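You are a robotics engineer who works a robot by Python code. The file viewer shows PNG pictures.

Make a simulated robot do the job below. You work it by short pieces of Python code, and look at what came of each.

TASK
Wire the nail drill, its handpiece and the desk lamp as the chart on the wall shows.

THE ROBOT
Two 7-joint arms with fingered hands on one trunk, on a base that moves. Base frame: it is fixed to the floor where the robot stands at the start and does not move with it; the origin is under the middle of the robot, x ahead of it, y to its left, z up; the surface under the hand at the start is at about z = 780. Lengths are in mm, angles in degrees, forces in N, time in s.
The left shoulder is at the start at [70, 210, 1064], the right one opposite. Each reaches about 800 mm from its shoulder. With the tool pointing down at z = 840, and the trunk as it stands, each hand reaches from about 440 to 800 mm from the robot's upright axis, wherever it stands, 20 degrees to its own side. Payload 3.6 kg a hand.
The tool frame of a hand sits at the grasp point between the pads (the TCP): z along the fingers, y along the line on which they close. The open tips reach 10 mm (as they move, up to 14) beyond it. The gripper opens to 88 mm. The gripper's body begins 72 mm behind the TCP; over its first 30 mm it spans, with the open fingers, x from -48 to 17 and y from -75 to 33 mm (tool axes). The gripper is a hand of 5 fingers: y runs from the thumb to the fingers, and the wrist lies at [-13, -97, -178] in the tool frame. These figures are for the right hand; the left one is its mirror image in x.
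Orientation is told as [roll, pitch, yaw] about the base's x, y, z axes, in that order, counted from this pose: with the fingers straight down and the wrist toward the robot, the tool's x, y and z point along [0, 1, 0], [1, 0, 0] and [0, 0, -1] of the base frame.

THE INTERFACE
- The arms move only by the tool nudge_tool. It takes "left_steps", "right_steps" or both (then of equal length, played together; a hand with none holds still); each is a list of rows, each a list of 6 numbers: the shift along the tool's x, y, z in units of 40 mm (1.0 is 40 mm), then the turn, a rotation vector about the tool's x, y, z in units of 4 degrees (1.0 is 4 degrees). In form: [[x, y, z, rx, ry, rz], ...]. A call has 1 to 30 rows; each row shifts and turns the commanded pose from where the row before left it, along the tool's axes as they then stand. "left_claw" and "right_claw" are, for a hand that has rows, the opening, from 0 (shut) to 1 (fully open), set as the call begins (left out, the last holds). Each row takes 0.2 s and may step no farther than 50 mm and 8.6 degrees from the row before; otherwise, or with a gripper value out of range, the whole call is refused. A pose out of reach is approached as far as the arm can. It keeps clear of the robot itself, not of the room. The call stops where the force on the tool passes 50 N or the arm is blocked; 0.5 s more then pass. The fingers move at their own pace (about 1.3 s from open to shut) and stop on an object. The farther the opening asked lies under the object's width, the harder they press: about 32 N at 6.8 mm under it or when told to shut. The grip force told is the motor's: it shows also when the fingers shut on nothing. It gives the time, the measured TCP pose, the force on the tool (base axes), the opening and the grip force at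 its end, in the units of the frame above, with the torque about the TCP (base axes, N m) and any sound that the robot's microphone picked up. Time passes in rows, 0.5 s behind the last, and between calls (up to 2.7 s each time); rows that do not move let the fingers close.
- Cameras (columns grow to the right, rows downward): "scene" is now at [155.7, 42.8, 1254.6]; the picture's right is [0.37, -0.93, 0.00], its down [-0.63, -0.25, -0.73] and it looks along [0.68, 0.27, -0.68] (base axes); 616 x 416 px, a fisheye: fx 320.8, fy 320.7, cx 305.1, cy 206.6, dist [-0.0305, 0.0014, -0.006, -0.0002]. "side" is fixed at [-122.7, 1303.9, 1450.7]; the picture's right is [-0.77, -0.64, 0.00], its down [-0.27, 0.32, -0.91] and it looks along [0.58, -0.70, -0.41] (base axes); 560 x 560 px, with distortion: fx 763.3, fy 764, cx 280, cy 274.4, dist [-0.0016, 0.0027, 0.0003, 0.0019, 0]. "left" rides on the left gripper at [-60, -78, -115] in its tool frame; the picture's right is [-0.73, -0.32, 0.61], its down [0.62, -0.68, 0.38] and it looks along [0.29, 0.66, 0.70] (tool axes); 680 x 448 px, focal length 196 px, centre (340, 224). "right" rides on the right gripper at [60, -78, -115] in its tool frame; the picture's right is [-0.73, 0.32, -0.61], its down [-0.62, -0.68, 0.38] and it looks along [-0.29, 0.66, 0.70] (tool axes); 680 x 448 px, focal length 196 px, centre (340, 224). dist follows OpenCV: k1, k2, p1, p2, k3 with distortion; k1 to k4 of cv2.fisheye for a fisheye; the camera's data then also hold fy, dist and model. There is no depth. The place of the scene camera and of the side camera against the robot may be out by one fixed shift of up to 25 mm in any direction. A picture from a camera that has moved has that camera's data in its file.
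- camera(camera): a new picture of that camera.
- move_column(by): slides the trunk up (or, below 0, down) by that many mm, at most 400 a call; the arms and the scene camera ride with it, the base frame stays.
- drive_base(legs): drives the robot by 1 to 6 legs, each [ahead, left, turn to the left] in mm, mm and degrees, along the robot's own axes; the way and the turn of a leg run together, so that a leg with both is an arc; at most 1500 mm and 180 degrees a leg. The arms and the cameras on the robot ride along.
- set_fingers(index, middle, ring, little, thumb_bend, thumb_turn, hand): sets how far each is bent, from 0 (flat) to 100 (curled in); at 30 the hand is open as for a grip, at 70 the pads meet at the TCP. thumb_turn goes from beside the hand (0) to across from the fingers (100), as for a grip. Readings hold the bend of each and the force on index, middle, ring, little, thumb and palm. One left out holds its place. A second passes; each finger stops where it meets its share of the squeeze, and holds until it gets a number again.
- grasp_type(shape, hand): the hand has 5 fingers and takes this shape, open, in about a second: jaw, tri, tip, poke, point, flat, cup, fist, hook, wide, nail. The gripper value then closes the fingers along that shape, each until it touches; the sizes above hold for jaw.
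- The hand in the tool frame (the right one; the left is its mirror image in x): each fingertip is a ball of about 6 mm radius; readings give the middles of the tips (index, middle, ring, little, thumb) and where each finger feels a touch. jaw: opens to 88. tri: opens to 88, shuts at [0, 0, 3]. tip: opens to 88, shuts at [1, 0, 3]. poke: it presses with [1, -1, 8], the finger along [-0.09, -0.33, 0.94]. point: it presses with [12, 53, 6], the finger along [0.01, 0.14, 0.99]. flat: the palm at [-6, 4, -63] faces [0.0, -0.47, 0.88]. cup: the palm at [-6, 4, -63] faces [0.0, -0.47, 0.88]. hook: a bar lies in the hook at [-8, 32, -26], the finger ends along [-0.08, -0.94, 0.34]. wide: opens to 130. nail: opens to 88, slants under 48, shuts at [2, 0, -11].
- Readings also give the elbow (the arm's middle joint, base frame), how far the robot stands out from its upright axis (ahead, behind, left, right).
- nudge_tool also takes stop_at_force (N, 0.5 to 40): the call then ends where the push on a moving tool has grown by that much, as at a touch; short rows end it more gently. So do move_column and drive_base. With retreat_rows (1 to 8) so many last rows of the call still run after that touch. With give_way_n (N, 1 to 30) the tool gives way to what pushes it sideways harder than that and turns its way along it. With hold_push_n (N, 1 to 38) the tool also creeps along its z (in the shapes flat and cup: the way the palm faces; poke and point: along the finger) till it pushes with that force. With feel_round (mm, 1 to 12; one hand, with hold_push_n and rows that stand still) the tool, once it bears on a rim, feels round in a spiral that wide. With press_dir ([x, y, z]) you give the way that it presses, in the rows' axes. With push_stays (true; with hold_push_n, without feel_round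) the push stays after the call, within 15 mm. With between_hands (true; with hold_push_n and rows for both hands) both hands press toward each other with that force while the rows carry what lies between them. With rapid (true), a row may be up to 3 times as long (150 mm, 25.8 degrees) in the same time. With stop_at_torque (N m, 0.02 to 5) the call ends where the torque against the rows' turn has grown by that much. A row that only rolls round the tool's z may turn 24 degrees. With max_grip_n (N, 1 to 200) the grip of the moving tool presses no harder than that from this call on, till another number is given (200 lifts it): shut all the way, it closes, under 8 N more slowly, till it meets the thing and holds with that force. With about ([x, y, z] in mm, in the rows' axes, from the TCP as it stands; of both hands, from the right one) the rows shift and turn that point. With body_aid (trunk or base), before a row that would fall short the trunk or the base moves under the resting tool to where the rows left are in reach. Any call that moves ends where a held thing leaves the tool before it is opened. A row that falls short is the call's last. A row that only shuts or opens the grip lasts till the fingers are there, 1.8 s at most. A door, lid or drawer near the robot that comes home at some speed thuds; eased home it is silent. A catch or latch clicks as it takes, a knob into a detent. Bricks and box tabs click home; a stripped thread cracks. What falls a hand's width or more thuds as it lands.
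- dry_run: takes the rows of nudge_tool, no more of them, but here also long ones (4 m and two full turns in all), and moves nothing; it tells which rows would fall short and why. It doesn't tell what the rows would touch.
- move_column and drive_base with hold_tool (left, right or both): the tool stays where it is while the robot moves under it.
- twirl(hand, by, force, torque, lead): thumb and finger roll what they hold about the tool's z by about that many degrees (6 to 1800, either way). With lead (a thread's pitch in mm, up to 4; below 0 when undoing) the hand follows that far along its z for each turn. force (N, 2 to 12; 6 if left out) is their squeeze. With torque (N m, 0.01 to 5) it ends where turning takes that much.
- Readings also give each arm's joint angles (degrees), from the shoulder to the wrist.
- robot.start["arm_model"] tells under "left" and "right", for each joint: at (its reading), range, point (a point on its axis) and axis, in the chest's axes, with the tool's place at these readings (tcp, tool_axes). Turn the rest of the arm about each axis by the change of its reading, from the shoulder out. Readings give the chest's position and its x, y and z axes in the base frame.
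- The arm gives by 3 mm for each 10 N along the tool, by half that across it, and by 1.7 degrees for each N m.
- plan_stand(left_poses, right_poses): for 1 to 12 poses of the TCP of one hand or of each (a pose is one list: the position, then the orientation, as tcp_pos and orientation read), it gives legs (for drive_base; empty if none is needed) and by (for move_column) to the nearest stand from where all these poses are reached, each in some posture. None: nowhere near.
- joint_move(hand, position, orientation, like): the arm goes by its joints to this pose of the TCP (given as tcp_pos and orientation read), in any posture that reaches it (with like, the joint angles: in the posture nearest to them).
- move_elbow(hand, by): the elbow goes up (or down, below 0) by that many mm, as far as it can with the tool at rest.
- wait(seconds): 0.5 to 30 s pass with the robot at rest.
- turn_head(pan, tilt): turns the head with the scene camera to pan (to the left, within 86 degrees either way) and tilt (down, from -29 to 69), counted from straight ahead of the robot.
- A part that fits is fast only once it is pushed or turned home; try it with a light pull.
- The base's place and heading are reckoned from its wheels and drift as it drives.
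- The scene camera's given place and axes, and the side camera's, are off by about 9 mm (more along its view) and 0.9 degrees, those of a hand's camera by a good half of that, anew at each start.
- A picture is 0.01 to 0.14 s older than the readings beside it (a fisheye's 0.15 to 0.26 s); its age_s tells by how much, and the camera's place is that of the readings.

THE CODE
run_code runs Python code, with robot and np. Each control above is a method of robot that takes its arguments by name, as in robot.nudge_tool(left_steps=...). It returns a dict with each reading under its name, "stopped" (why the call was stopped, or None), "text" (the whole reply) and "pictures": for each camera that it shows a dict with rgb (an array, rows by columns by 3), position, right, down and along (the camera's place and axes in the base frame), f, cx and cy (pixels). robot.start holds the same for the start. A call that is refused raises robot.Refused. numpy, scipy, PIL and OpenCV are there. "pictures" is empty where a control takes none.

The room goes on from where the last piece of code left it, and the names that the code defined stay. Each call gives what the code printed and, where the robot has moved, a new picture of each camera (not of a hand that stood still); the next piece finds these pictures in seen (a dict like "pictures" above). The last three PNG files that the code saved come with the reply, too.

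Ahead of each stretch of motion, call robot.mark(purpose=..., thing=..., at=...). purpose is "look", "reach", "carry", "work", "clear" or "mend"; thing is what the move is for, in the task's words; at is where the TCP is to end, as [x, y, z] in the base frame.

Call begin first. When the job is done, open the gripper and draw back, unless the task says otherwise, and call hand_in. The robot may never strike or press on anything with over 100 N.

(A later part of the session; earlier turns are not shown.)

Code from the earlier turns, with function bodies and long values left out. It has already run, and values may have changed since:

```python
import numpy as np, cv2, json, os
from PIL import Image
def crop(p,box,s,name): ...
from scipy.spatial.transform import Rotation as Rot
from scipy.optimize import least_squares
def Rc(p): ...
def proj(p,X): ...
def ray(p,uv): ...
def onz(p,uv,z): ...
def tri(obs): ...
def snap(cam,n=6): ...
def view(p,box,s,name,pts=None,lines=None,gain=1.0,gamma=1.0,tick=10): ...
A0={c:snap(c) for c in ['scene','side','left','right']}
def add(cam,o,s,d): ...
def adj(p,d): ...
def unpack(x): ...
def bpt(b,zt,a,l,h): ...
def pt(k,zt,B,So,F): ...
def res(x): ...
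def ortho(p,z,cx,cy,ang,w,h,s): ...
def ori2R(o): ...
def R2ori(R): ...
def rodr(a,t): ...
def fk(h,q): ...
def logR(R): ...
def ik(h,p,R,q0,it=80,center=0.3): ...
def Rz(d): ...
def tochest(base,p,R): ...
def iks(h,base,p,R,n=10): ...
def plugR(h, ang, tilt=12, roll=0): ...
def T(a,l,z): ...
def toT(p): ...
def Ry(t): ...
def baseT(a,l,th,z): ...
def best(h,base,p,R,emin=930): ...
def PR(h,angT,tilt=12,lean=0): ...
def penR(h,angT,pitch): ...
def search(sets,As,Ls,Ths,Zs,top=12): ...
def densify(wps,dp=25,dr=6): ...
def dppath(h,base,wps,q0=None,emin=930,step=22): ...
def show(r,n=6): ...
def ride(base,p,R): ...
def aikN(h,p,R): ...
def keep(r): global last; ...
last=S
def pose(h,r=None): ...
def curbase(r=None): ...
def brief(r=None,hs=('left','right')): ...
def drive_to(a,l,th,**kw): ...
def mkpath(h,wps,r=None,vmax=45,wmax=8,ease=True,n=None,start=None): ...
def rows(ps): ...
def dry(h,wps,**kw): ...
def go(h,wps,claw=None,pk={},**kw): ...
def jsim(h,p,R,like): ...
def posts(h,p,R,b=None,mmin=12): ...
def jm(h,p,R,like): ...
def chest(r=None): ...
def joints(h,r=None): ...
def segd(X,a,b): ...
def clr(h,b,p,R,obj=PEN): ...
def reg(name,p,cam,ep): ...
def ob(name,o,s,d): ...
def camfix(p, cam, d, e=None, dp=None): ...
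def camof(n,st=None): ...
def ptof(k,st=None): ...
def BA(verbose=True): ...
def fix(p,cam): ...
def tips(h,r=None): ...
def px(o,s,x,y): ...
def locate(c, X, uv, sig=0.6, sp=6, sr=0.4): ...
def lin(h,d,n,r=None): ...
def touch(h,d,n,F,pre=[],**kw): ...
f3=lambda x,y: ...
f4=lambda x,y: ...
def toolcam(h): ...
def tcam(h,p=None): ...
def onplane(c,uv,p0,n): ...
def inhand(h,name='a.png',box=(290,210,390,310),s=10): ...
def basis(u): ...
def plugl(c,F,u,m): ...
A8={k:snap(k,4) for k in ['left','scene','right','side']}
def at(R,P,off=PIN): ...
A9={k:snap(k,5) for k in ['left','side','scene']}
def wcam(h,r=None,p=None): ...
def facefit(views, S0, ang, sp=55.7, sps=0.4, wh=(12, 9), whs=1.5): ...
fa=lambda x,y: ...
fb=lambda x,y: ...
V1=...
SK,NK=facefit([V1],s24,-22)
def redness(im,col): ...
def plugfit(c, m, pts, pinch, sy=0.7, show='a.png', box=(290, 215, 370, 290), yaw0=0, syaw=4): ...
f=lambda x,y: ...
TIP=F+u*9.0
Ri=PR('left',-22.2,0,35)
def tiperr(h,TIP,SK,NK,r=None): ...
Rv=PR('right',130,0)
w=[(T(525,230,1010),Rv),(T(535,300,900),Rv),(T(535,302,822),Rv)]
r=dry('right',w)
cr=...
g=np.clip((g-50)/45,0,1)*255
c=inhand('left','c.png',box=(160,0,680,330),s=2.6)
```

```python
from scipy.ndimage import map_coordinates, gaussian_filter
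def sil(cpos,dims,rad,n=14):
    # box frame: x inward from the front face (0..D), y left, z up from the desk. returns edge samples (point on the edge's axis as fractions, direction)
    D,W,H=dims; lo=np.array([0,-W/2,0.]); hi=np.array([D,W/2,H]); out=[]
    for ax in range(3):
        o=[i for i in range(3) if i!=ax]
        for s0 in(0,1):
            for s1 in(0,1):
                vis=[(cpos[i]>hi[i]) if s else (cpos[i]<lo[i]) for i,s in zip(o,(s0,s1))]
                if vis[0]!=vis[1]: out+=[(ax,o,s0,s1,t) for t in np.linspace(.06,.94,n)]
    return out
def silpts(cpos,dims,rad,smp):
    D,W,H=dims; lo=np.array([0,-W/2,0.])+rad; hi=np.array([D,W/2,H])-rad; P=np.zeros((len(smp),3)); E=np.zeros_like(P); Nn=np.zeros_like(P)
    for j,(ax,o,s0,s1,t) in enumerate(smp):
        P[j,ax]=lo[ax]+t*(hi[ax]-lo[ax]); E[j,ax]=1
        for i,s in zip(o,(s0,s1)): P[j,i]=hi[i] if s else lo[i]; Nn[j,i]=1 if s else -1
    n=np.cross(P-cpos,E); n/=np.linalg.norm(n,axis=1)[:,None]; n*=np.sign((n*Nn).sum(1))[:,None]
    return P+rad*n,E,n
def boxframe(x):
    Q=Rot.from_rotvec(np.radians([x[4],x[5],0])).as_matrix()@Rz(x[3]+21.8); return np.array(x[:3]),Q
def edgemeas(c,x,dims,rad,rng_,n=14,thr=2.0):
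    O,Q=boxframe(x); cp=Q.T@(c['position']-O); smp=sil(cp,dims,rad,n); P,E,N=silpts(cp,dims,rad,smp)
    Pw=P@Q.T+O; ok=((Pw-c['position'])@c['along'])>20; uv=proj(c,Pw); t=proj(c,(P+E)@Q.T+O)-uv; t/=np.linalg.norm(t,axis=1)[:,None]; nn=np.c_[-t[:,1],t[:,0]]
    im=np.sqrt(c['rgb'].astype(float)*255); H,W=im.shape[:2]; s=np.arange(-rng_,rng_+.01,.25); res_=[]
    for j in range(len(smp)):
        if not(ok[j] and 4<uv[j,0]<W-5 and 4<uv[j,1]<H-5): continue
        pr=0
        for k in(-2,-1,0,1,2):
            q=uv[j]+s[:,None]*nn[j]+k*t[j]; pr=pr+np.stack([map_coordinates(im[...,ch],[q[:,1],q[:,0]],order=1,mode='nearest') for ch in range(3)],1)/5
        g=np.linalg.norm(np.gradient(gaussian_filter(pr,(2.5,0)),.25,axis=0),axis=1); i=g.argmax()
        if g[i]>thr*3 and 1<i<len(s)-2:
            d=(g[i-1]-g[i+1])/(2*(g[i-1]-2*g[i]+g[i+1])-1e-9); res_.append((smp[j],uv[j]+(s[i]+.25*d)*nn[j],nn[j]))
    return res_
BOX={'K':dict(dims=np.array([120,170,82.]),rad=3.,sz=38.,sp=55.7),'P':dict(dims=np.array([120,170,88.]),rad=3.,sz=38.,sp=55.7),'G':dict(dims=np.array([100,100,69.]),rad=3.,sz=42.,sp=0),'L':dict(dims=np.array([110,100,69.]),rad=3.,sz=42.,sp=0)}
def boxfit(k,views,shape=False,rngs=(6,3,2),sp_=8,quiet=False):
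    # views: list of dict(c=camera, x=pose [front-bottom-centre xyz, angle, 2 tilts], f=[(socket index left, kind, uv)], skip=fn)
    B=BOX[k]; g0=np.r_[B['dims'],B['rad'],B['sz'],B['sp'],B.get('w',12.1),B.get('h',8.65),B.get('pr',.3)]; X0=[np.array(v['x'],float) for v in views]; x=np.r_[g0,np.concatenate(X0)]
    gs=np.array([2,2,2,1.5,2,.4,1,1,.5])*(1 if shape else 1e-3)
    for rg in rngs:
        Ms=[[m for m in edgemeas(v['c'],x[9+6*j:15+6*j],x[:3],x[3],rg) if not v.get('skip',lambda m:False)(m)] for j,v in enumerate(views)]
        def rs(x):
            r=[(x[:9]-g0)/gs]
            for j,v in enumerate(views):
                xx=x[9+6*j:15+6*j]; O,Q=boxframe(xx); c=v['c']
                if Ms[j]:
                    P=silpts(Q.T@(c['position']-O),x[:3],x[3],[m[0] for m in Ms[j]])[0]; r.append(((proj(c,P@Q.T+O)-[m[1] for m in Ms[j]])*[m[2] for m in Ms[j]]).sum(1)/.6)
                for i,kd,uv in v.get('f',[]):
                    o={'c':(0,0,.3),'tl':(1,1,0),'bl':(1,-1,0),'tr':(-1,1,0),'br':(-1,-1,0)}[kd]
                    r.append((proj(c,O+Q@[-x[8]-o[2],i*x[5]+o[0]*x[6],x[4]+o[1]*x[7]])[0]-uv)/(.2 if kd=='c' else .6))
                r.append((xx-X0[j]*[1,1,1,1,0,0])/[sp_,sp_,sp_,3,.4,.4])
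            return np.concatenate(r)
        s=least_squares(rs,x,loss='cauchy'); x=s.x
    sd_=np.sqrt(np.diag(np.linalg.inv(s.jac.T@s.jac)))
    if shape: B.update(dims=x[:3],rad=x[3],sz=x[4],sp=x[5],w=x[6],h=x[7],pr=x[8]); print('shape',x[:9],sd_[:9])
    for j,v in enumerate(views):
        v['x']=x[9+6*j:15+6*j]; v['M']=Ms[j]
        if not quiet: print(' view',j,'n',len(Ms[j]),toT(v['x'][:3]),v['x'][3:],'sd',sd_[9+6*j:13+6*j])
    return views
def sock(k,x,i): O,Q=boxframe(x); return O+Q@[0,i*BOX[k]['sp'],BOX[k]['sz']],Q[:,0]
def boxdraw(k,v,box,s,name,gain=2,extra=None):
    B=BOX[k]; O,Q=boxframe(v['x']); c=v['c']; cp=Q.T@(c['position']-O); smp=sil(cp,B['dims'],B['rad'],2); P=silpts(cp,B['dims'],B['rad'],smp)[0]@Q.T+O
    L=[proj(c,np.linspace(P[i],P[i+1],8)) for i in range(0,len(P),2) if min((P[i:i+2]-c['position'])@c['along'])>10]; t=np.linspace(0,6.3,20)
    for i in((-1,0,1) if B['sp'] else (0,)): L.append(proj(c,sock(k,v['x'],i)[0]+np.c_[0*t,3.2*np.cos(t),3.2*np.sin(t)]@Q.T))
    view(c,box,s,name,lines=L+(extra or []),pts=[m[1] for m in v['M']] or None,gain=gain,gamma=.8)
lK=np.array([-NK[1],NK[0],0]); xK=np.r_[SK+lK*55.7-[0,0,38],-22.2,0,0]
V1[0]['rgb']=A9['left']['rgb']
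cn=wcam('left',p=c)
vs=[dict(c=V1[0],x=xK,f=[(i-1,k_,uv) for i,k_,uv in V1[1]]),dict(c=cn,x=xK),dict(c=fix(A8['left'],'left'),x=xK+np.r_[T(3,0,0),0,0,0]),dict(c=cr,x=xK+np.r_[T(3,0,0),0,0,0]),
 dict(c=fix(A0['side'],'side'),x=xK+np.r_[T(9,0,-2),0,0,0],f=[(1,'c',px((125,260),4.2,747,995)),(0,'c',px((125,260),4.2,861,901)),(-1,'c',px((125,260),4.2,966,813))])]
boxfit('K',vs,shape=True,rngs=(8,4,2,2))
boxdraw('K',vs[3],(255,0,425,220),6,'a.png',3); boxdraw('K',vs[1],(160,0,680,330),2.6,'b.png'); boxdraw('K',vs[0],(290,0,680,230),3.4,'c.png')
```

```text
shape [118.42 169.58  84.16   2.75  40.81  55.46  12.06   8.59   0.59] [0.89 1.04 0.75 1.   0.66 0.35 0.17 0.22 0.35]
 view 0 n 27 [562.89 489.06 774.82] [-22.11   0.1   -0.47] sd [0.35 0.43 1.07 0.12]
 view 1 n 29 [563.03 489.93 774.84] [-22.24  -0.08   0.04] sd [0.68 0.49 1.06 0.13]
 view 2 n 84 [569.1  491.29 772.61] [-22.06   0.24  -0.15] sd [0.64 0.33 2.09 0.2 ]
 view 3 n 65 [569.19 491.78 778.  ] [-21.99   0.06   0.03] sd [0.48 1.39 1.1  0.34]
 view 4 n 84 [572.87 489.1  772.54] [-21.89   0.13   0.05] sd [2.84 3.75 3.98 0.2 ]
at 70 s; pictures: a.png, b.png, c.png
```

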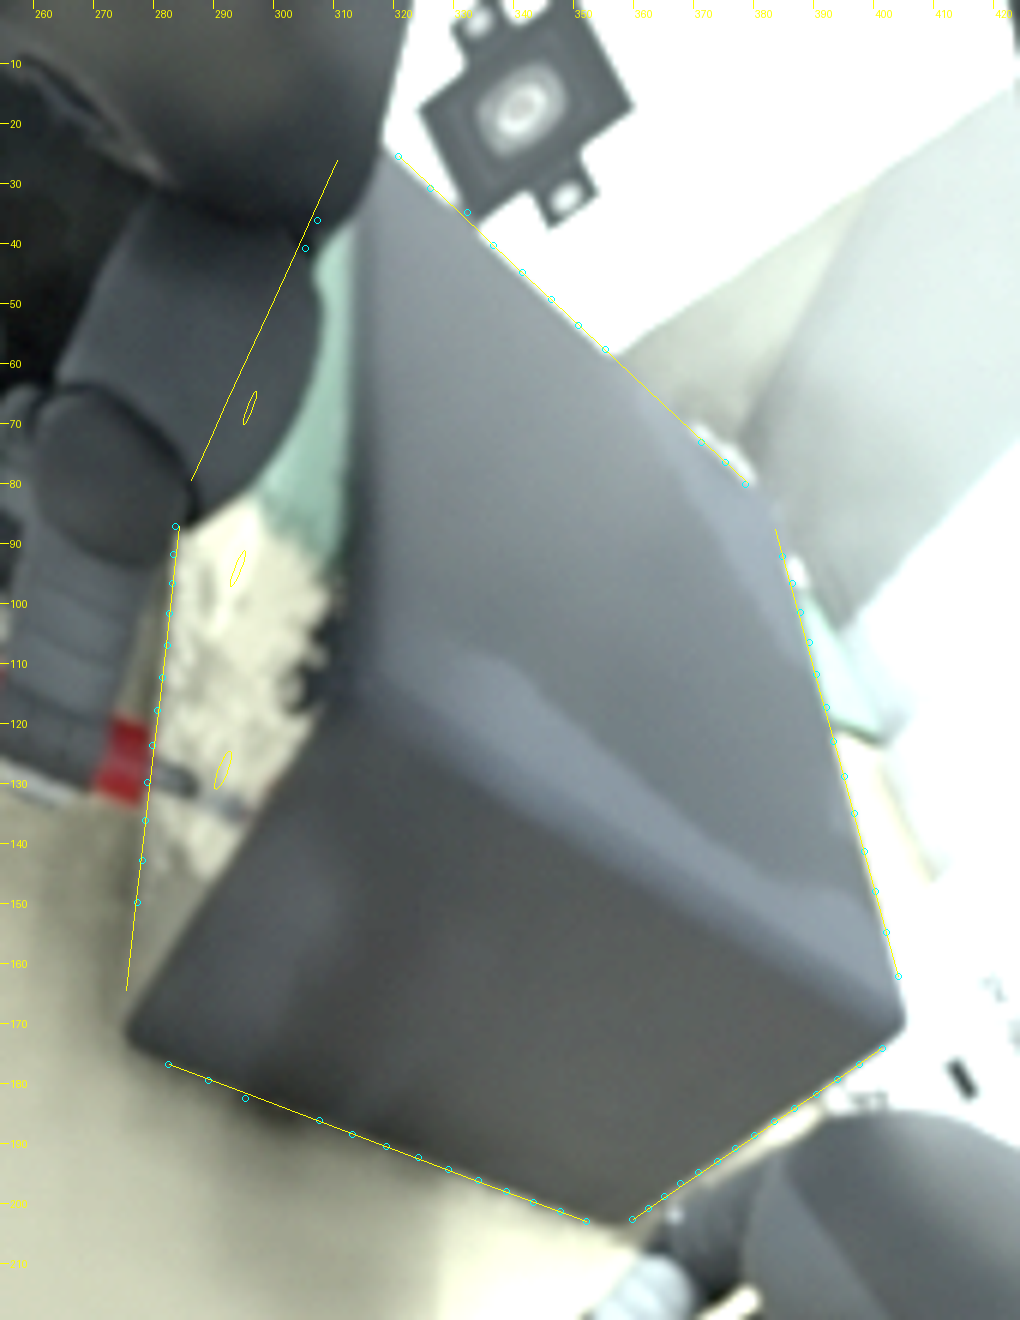

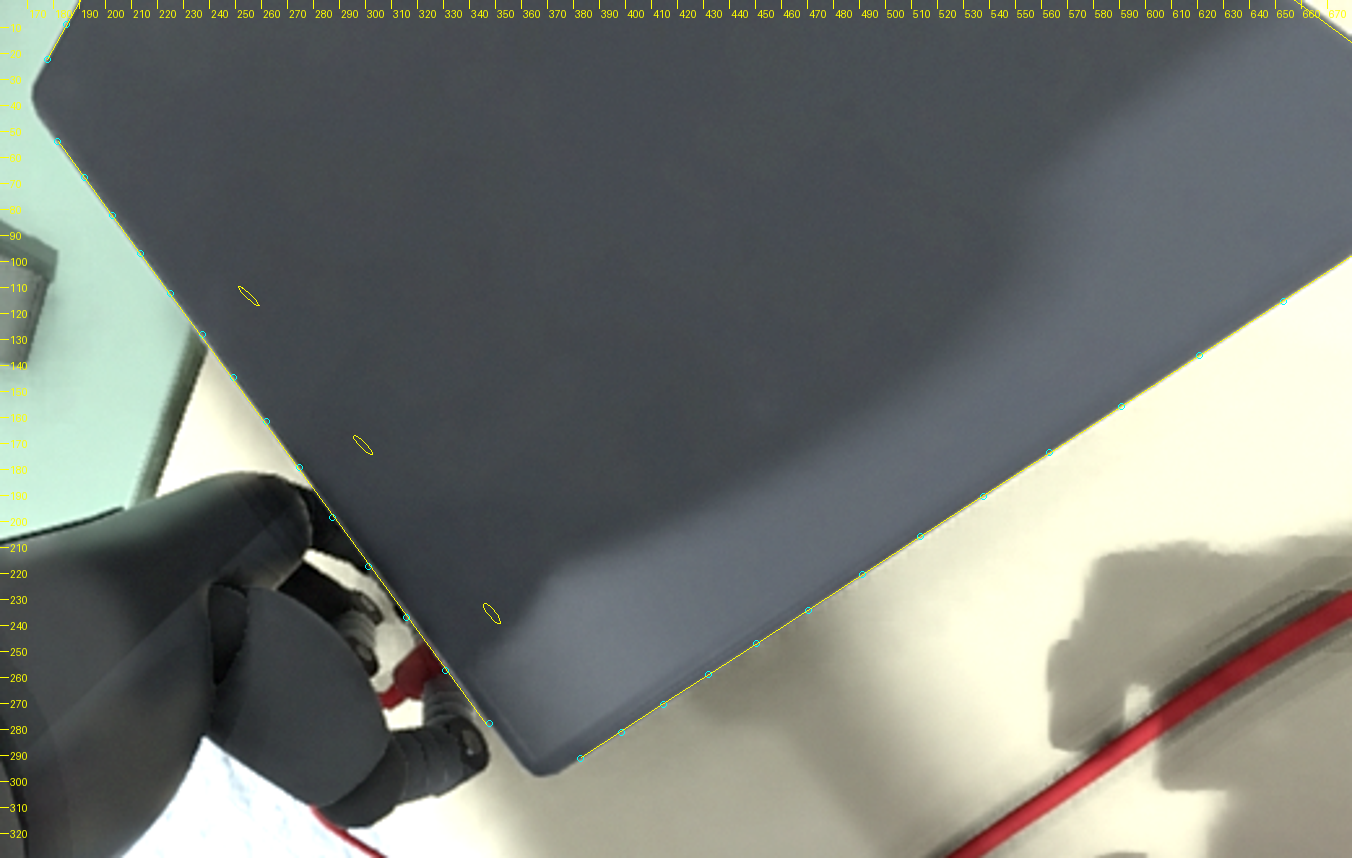

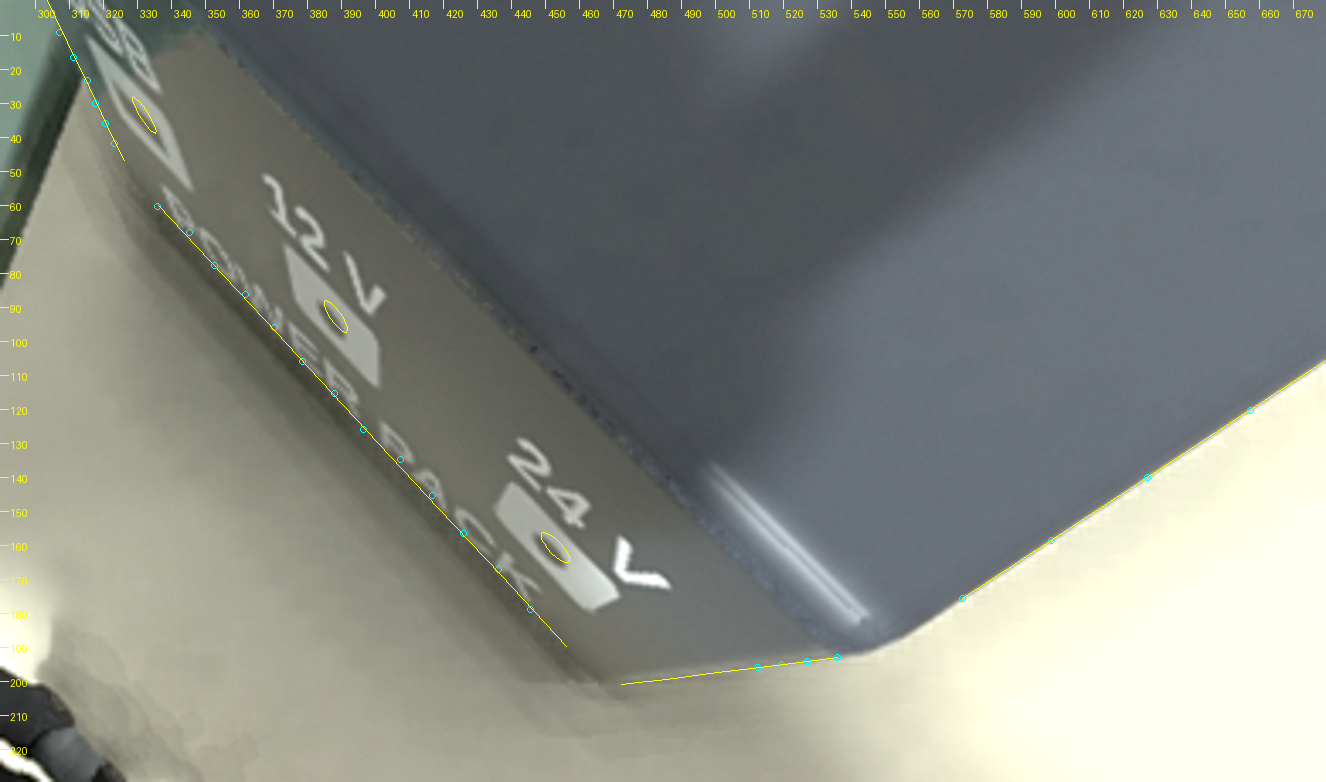

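```python
botfront=lambda m:(m[0][0]==1 and m[0][2]==0 and m[0][3]==0)
for j in(0,3,4): vs[j]['skip']=botfront
vs[3]['f']=[(0,'c',np.array([293.3,93.5]))]
BOX['K'].update(dims=np.array([119,169.5,83.]),rad=3.,sz=39.,sp=55.6,pr=.4)
boxfit('K',vs,shape=True,rngs=(3,2,2))
def inbox(v):
    O,Q=boxframe(v['x']); q=dict(v['c']); q['position']=Q.T@(q['position']-O)
    for k in('right','down','along'): q[k]=Q.T@q[k]
    return q
cL,cR=inbox(vs[1]),inbox(vs[3]); hole=np.array([0,-BOX['K']['sp'],BOX['K']['sz']])
for nm,a,b_ in(('tip',(347.7,234.2),(287,130.8)),('front',(339.2,242.3),(278.5,127.2))):
    X,e=tri([(cL,np.array(a)),(cR,np.array(b_))]); O,Q=boxframe(vs[1]['x']); p,R=pose('left'); print(nm,X-hole,e,'tool',R.T@(O+Q@X-p))
print('hole px',proj(cR,hole),'foot',onplane(cR,[[288.3,131.5]],hole,np.array([1.,0,0]))-hole)
print(TIP); tiperr('left',TIP,*sock('K',vs[1]['x'],-1))
boxdraw('K',vs[3],(245,80,325,160),13,'a.png',3)
```

```text
shape [118.37 169.52  87.66   3.15  45.9   55.06  11.94   8.46   0.71] [0.91 1.1  0.9  1.01 0.8  0.4  0.17 0.22 0.34]
 view 0 n 15 [562.02 488.94 770.63] [-22.13   0.07   0.32] sd [0.52 0.46 1.18 0.12]
 view 1 n 29 [562.96 489.89 771.55] [-22.24  -0.08   0.04] sd [0.69 0.54 1.19 0.14]
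 view 2 n 83 [569.05 491.38 769.56] [-22.08   0.25  -0.24] sd [0.76 0.35 2.3  0.2 ]
 view 3 n 57 [574.8  494.08 773.39] [-22.     0.28   0.4 ] sd [0.79 1.55 1.28 0.48]
 view 4 n 70 [572.77 490.93 769.56] [-22.08  -0.25  -0.59] sd [3.09 4.07 4.31 0.21]
tip [ -4.04   2.09 -11.64] [[-1.7, 0.3], [0.7, 1.1]] tool [-20.94   3.55 -10.61]
front [-12.88   1.45 -12.19] [[-1.7, 0.3], [0.8, 1.1]] tool [-12.1    3.43  -9.82]
hole px [[296.29 127.05]] foot [[  0.    15.42 -21.08]]
[-24.76  -2.77 -17.05]
tip: depth -0.2 left 0.6 up -2.8
at 70 s; pictures: a.png
```

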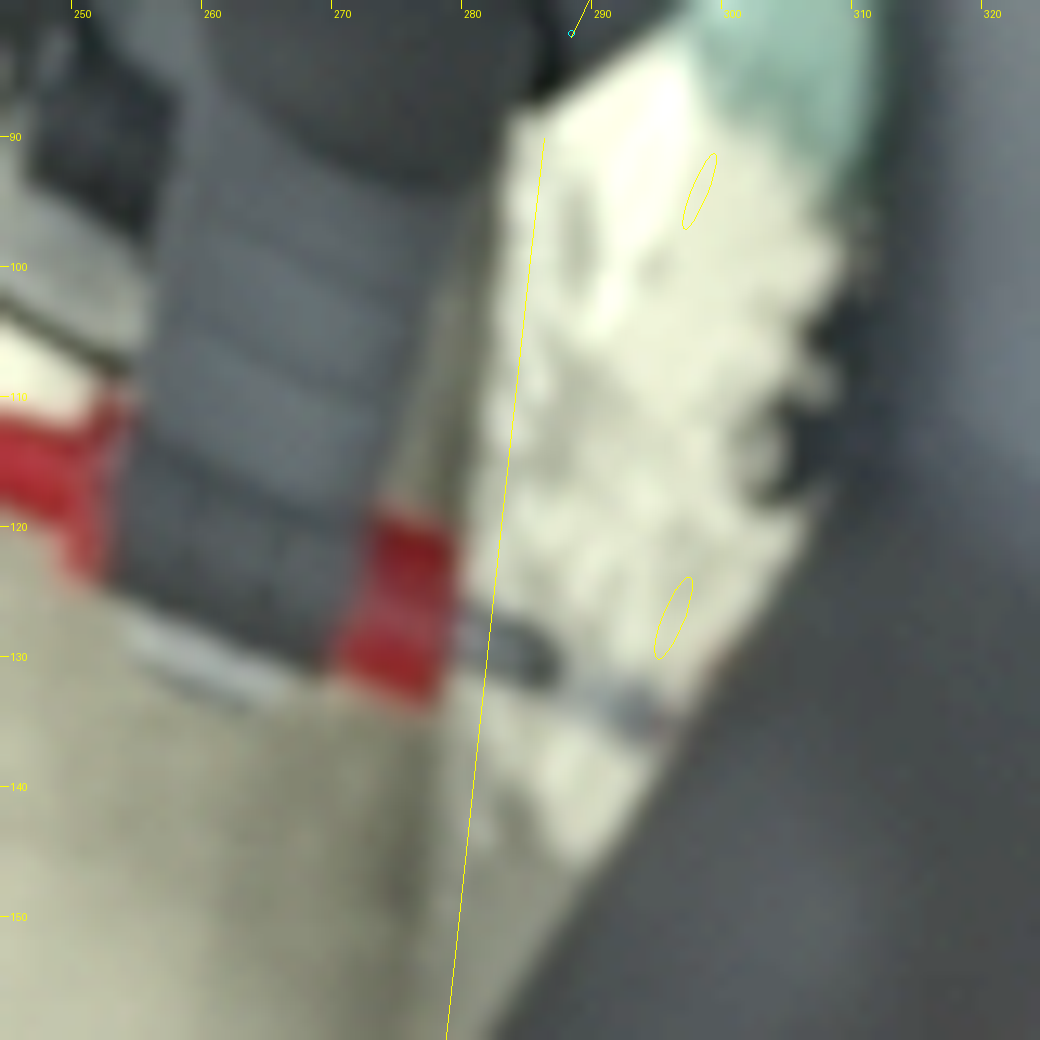

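```python
BOX['K'].update(dims=np.array([118.6,169.3,82.5]),rad=3.,sz=38.5,sp=55.6,pr=.4,w=12.05,h=8.6)
B1=snap('right',16); cr=wcam('right',p=B1)
def fitlines(k,c,x0,f=(),lines=(),sil_=(),shape=None):
    B=BOX[k]
    def rs(x):
        O,Q=boxframe(x); r=[]
        for P_,uv,s in f: r+=list((proj(c,O+Q@P_)[0]-uv)/s)
        for P_,E_,uv,s in lines:
            n=np.cross(O+Q@P_-c['position'],Q@E_); n/=np.linalg.norm(n); r+=list(ray(c,uv)@n*c['f']/s)
        if sil_:
            P=silpts(Q.T@(c['position']-O),B['dims'],B['rad'],[m[0] for m in sil_])[0]; r+=list(((proj(c,P@Q.T+O)-[m[1] for m in sil_])*[m[2] for m in sil_]).sum(1)/1.0)
        return np.r_[r,(x-x0)/[8,8,8,.6,.4,.4]]
    s=least_squares(rs,x0,loss='soft_l1'); print(toT(s.x[:3]),s.x[3:],s.fun[:12].round(1)); return s.x
fz=lambda x,y:px((245,80),13,x,y); H=82.5;W=169.3
Mg=[m for m in vs[3]['M'] if m[0][0]!=2 and m[0][3]==1 or (m[0][0]==2 and m[0][2]==1)]
x3=fitlines('K',cr,np.r_[T(569,491.5,779),-22,0,0],f=[(np.array([-.7,0,38.5]),np.array([293.3,93.5]),.5)],
  lines=[(np.array([0,-W/2+2.5,0]),np.array([0,0,1.]),[fz(800,558),fz(690,715),fz(590,860),fz(500,1000)],.7),(np.array([0,0,H-2.5]),np.array([0,1.,0]),[fz(882,30),fz(872,170),[313.5,45]],1.)],sil_=Mg)
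v3=dict(c=cr,x=x3,M=Mg); cR=inbox(v3); hole=np.array([-.7,-55.6,38.5]); print('hole px',proj(cR,hole))
yy,zz=np.meshgrid(np.arange(30,-85,-.1),np.arange(82,0,-.1)); uv=proj(cR,np.c_[np.full(yy.size,-.5),yy.ravel(),zz.ravel()]).astype(np.float32).reshape(yy.shape+(2,))
g=cv2.remap(cr['rgb'].astype(np.float32).mean(2),uv[...,0],uv[...,1],cv2.INTER_CUBIC); g=np.clip((g-45)/45,0,1)*255; g=cv2.cvtColor(g.astype(np.uint8),cv2.COLOR_GRAY2RGB)
for y0 in(0,-55.6): cv2.circle(g,(int((30-y0)*10),int((82-38.5)*10)),32,(255,255,0),1); cv2.rectangle(g,(int((30-y0-12)*10),int((82-38.5-8.6)*10)),(int((30-y0+12)*10),int((82-38.5+8.6)*10)),(255,255,0),1)
Image.fromarray(g).save('b.png'); boxdraw('K',v3,(245,80,325,160),13,'a.png',2.6)
vs[1]['x']=xK; boxfit('K',[vs[1]]); cL=inbox(vs[1])
for nm,a,b_ in(('tip',(347.7,234.2),(287,130.8)),('front',(339.2,242.3),(278.5,127.2))):
    X,e=tri([(cL,np.array(a)),(cR,np.array(b_))]); O,Q=boxframe(vs[1]['x']); p,R=pose('left'); print(nm,X-hole,e,'tool',R.T@(O+Q@X-p))
```

```text
[568.84 491.86 780.05] [-22.35  -0.04   0.13] [-0.1  0.8  0.9  0.2 -0.4 -0.4 -0.1 -0.6  0.4 -0.3 -0.6 -0.4]
hole px [[290.31 127.42]]
 view 0 n 29 [562.99 489.8  776.76] [-22.24  -0.09   0.05] sd [0.6  0.31 0.41 0.13]
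tip [-1.01  1.7  -6.37] [[0.6, -0.1], [-0.3, -0.4]] tool [-23.31   0.93 -12.57]
front [-9.55  1.06 -6.81] [[0.6, -0.1], [-0.3, -0.4]] tool [-14.76   0.75 -11.87]
at 70 s; pictures: b.png, a.png
```

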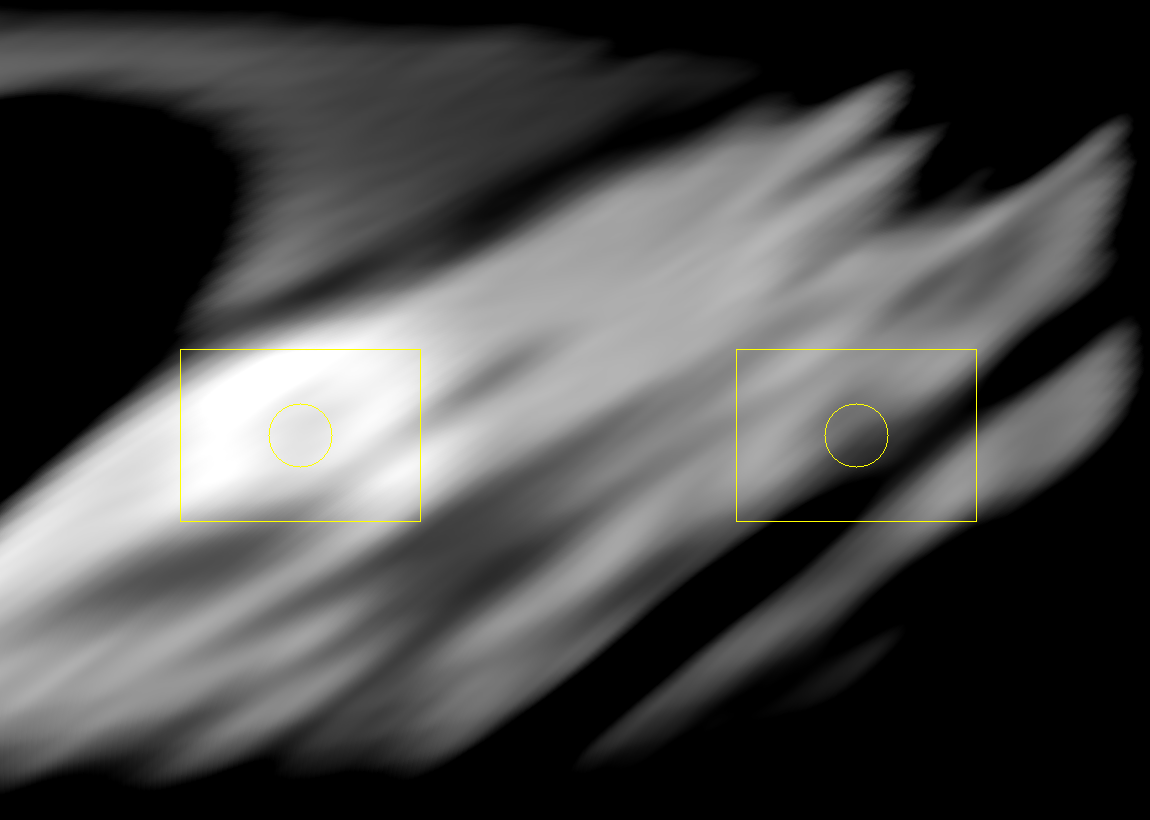

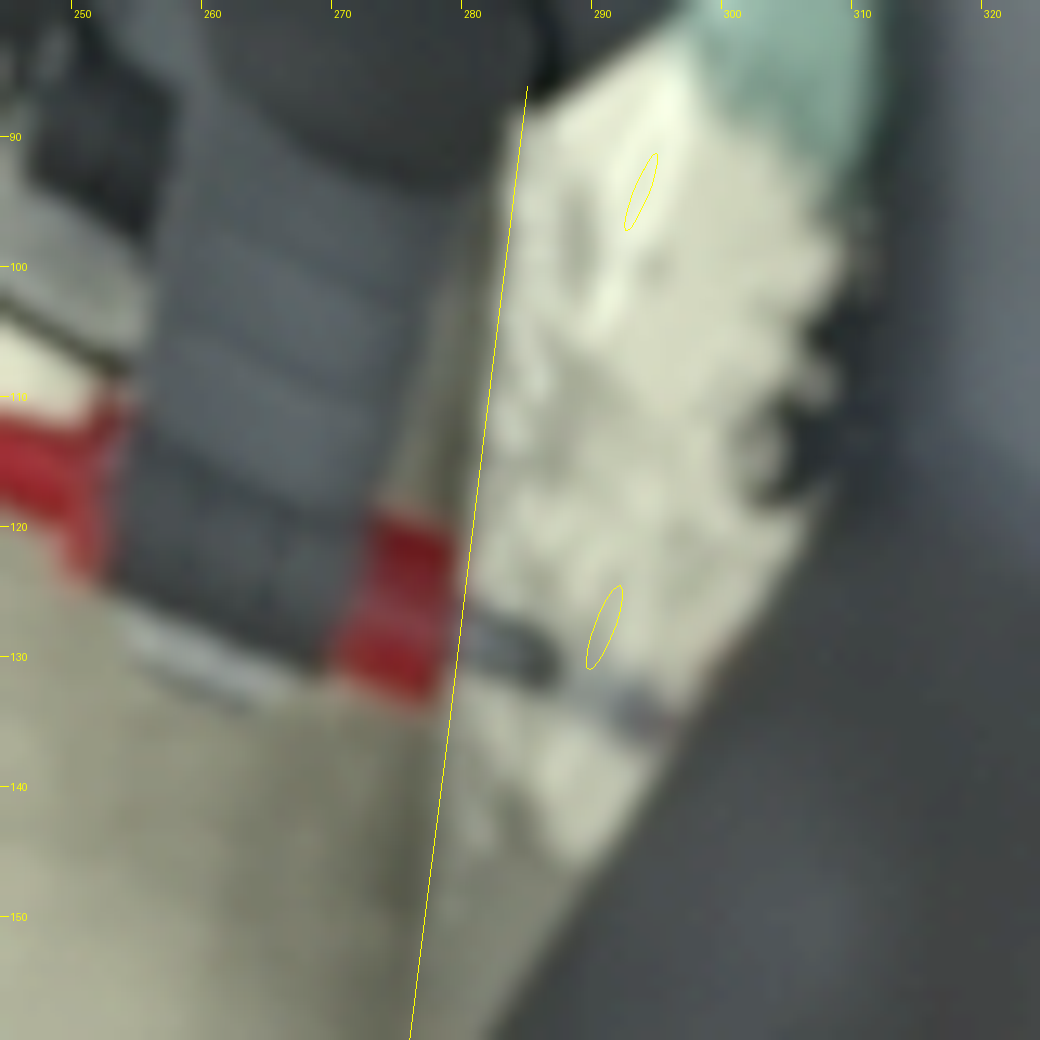

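```python
robot.mark(purpose='work',thing='red lead',at=(pose('left')[0]+NK*9+[0,0,6]).tolist())
pre=lin('left',-NK*2,1)+lin('left',-lK*1.4+[0,0,5.8],2)+[[0]*6]
r=touch('left',NK*6,7,2.5,pre=pre); tiperr('left',TIP,SK,NK); print([l for l in r['text'].split('\n') if 'heard' in l])
B2=snap('right',8); v=dict(v3); v['c']=dict(cr); v['c']['rgb']=B2['rgb']; boxdraw('K',v,(245,80,325,160),13,'a.png',2.6)
c=inhand('left','b.png')
```

```text
t 72.2 stopped: stopped in row 8 (left hand): the force on the tool changed by as much as was asked; the commanded pose now lies on the row's line, as far along as the tool got base [23.1, 161.8, 24.6] chest [26.3, 163.5, 1251.4]
left T [515.4 440.7 805.8] ori [0.3, 34.7, 90.2] F [-0.4, -0.7, -0.1] M [0.02, 0.02, 0.01] open 0.0 grip 6.8 
    q [78.8, 52.8, -121.0, 92.4, 76.6, -51.7, 112.3] ff [0.0, 1.3, 0.0, 0.1, 0.0, 0.1]
tip: depth -0.2 left 0.4 up 6.3
[]
tips [[-5.9, 1.9, -10.2], [-3.3, -7.1, -11.8]] touch [None, [6.0, 0.4, -27.2], None, None, None]
at 72 s; pictures: scene, left, side, a.png, b.png
```

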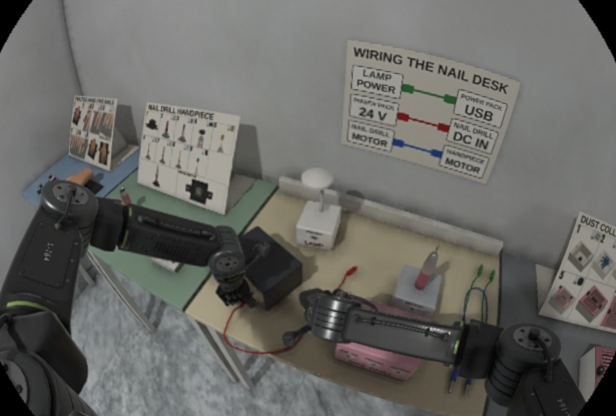

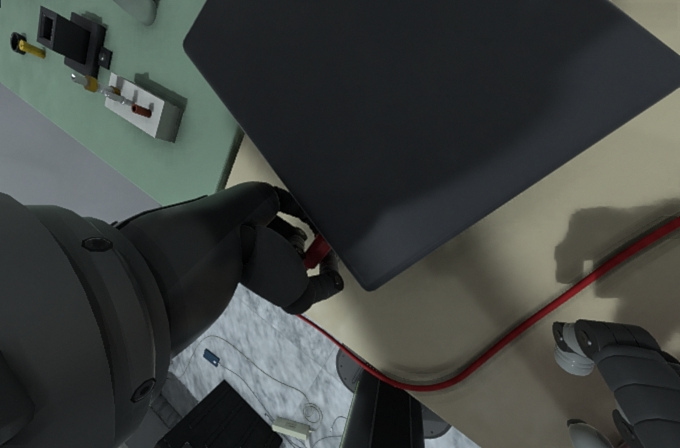

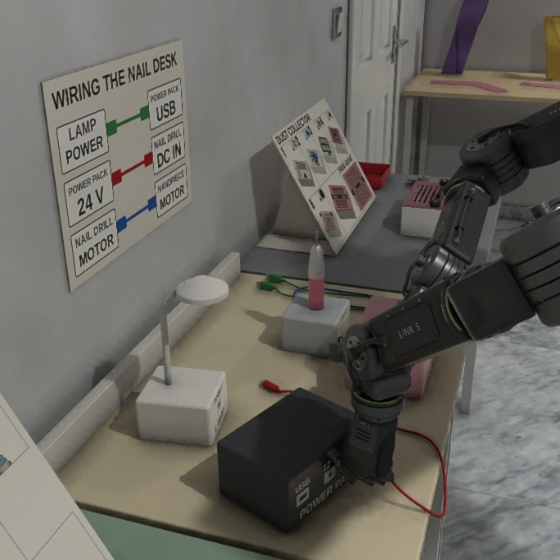

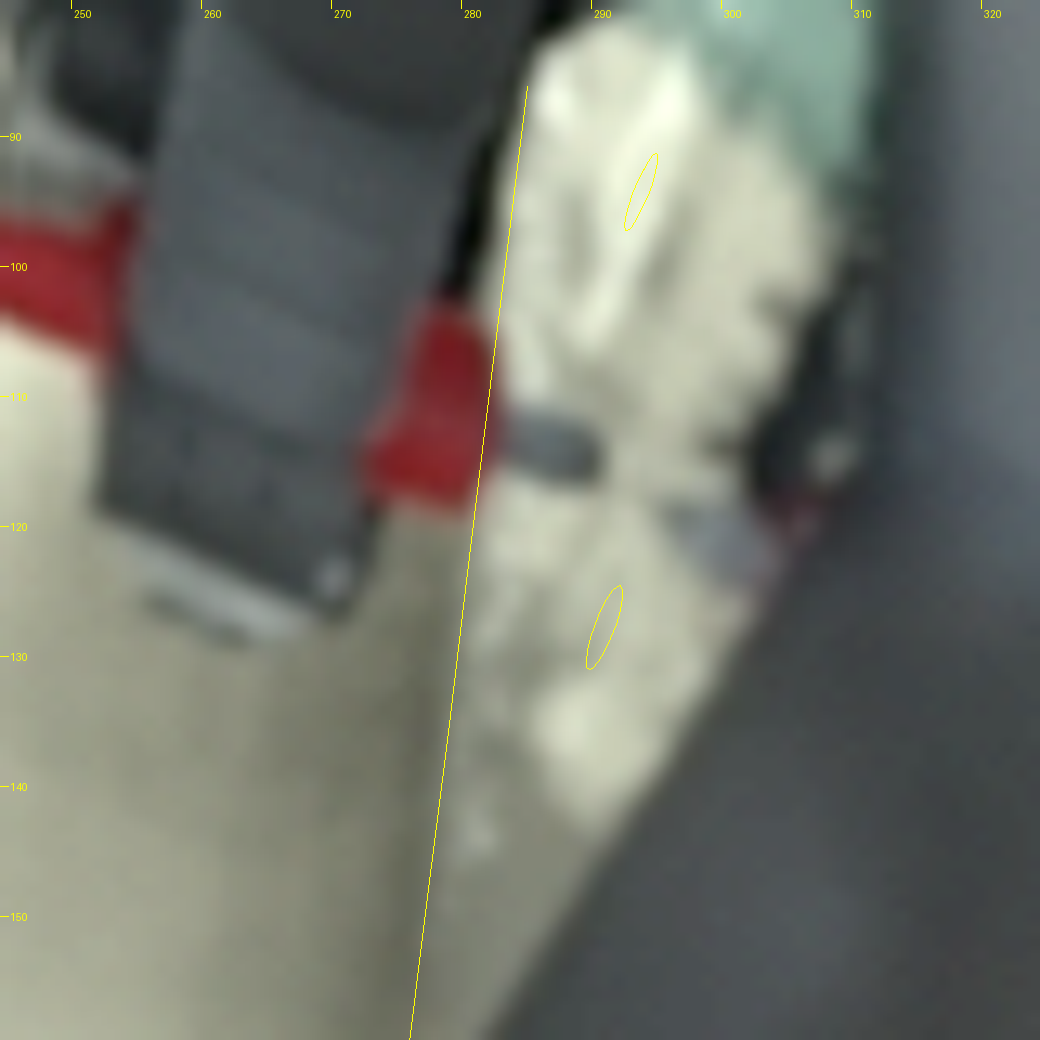

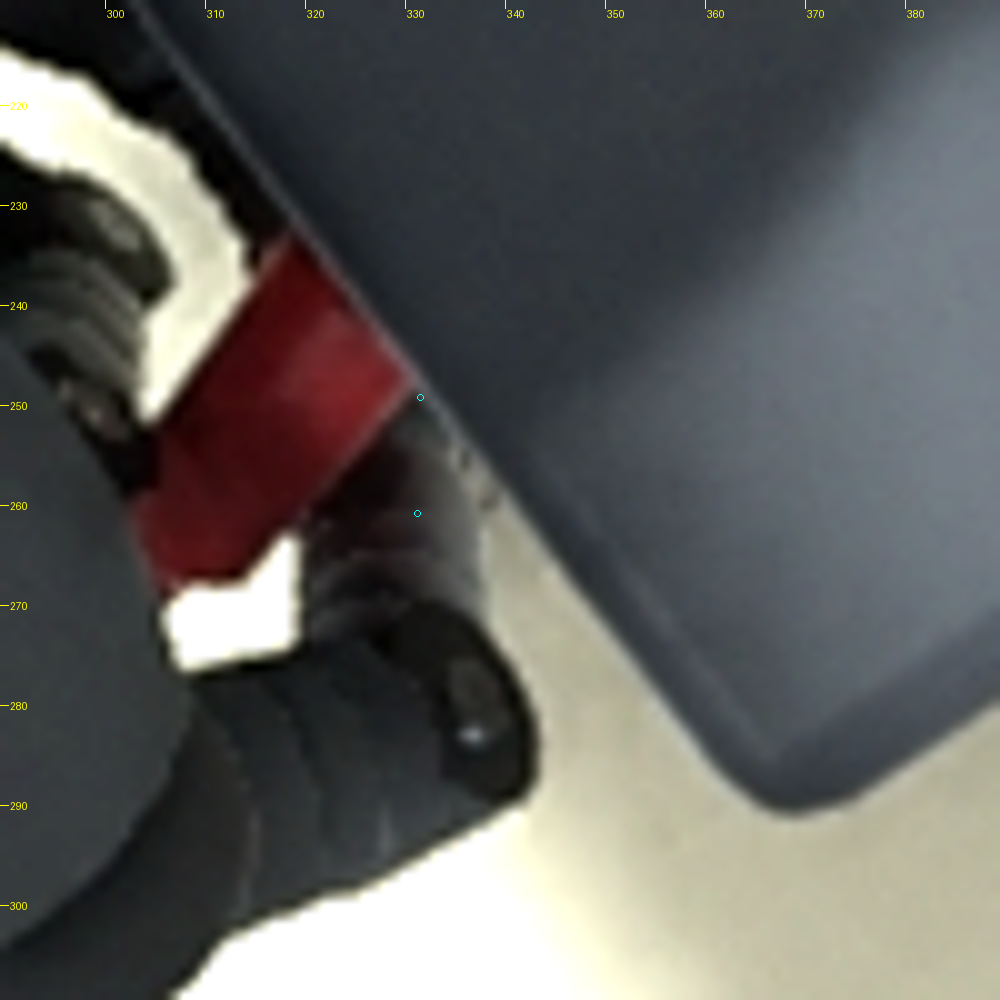

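```python
p,R=pose('left'); Rs=PR('left',-30,4,0); Ps=T(497,508,780)
w=[(p-NK*22+lK*8,PR('left',-23,1,28)),(Ps+[0,0,14],PR('left',-29,4,5)),(Ps,Rs)]
r=dry('left',w+[(Ps-[0,0,12],Rs)],vmax=18,wmax=4)
if 'every row' in r['text']:
    robot.mark(purpose='mend',thing='red lead',at=(Ps-[0,0,8]).tolist())
    go('left',w,pk=dict(vmax=18,wmax=4))
    r=touch('left',[0,0,-13],12,2); c=inhand('left','a.png')
```

```text
12 rows: every row is in reach
left fingertips at the last pose, as now bent (base frame): [[279.0, 656.0, 779.0], [263.0, 655.0, 816.0], [248.0, 657.0, 821.0], [238.0, 657.0, 824.0], [275.0, 649.0, 780.0]]
t 75.1 stopped: None base [23.1, 161.8, 24.6] chest [26.3, 161.6, 1254.0]
left T [498.1 507.7 779.1] ori [-4.1, 0.0, 81.6] F [0.7, 0.4, 0.9] M [-0.01, 0.03, 0.0] open 0.0 grip 7.6 
    q [70.0, 54.4, -124.3, 102.5, 23.9, -68.5, 143.1] ff [0.0, 1.5, 0.0, 0.0, 0.1, 0.0]
t 76.9 stopped: stopped in row 6 (left hand): the force on the tool changed by as much as was asked; the commanded pose now lies on the row's line, as far along as the tool got base [23.1, 161.8, 24.6] chest [26.3, 161.5, 1254.0]
left T [498.1 507.5 774.4] ori [-4.1, 0.0, 81.6] F [-0.5, 0.1, 0.9] M [0.01, 0.02, 0.0] open 0.0 grip 8.6 
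    q [69.4, 54.1, -124.2, 101.9, 23.6, -68.2, 143.3] ff [0.0, 1.2, 0.0, 0.1, 0.1, 0.1]
tips [[-4.3, 0.9, -10.8], [-1.8, -6.7, -12.0]] touch [None, [5.8, -0.1, -26.8], None, None, None]
at 77 s; pictures: scene, left, side, a.png
```

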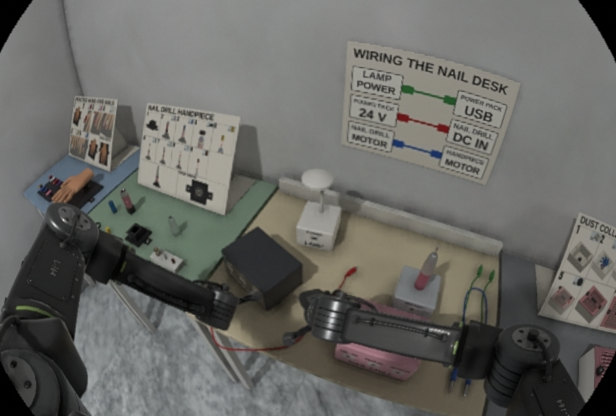

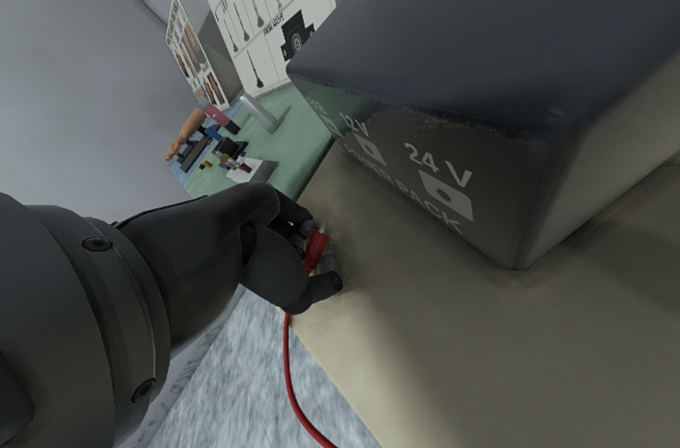

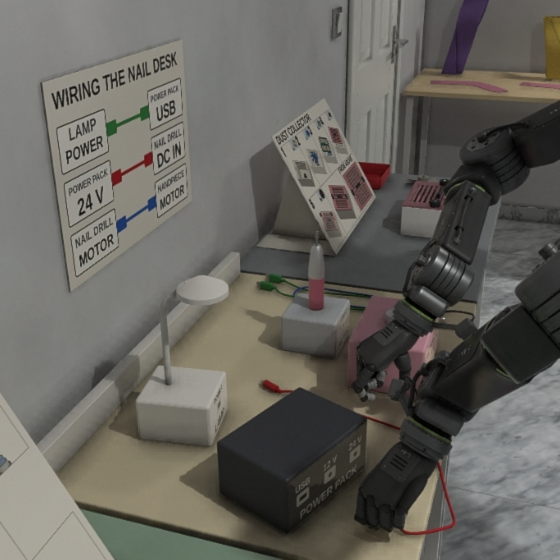

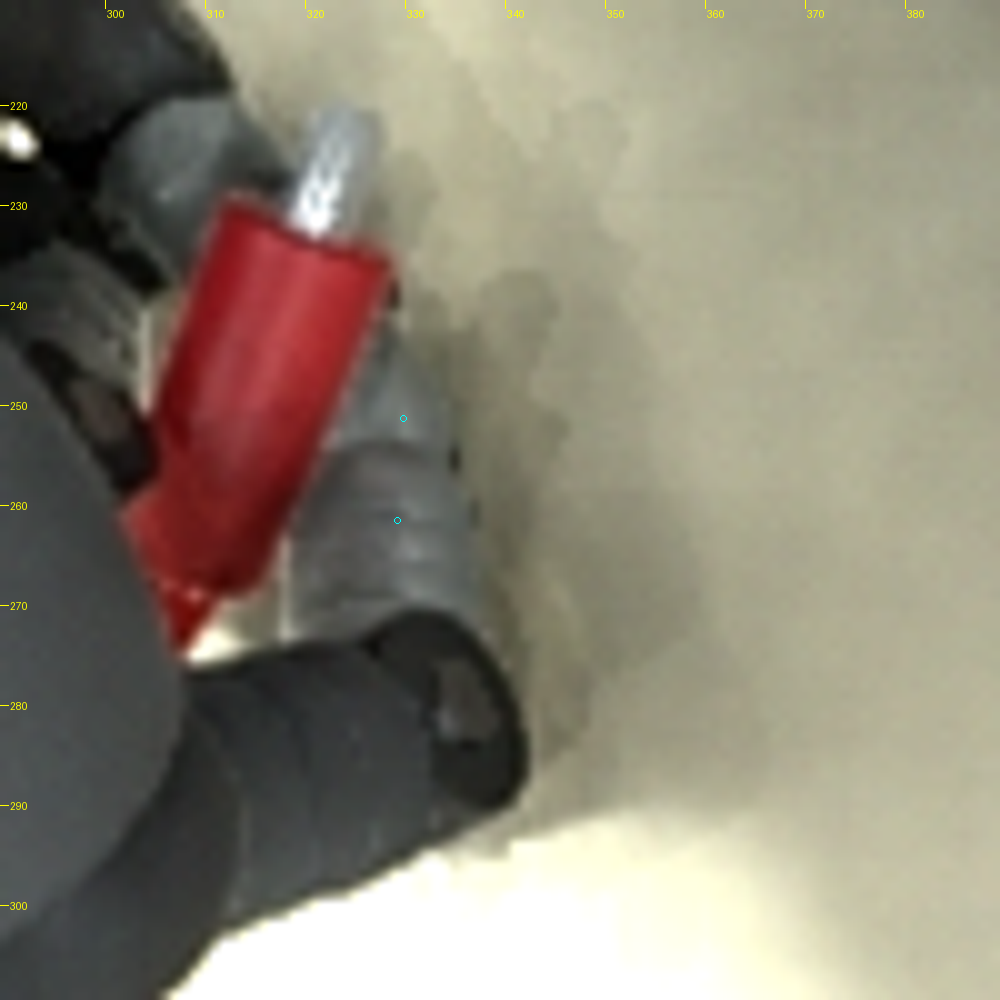

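```python
f=lambda x,y:px((290,210),10,x,y); X=onplane(c,[f(305,235),f(190,555)],[0,0,-22.],np.array([0,0,1.])); print(X); u=X[0]-X[1]; yaw=np.degrees(np.arctan2(u[1],-u[0])); print(yaw)
p,R=pose('left'); Rs=PR('left',-40-yaw*.8,4,0); Ps=T(515,505,p[2]+1.5)
go('left',[((p+Ps)/2+[0,0,3],PR('left',-35-yaw*.4,4,0)),(Ps,Rs)],pk=dict(vmax=12,wmax=5))
r=keep(robot.nudge_tool(left_steps=[[0]*6]*3,left_claw=0.32,max_grip_n=6)); brief(r,('left',)); c=inhand('left','a.png',box=(270,190,410,330),s=7)
```

```text
[[ -8.44  10.   -22.  ]
 [  8.18  -5.73 -22.  ]]
43.44695968193299
t 80.4 stopped: None base [23.1, 161.8, 24.6] chest [25.9, 162.2, 1255.4]
left T [514.4 505.6 776.2] ori [-4.3, 0.2, 37.2] F [-0.1, 0.7, 0.1] M [-0.01, 0.01, 0.0] open 0.0 grip 7.2 
    q [68.4, 63.0, -123.3, 99.2, 3.5, -35.9, 113.9] ff [0.3, 1.0, 0.0, 0.0, 0.0, 0.0]
t 82.0 stopped: None base [23.1, 161.8, 24.6] chest [25.9, 162.3, 1255.4]
left T [514.4 506.2 776.2] ori [-4.3, 0.2, 37.2] F [0.4, 0.8, -1.1] M [-0.02, 0.02, -0.01] open 29.0 grip 0.0 
    q [68.3, 63.1, -123.3, 99.1, 3.5, -35.8, 113.9] ff [0.0, 0.0, 0.0, 0.0, 0.1, 0.1]
tips [[-1.1, 21.2, -11.2], [-0.8, -20.7, -11.2]] touch None
at 82 s; pictures: scene, left, side, a.png
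```

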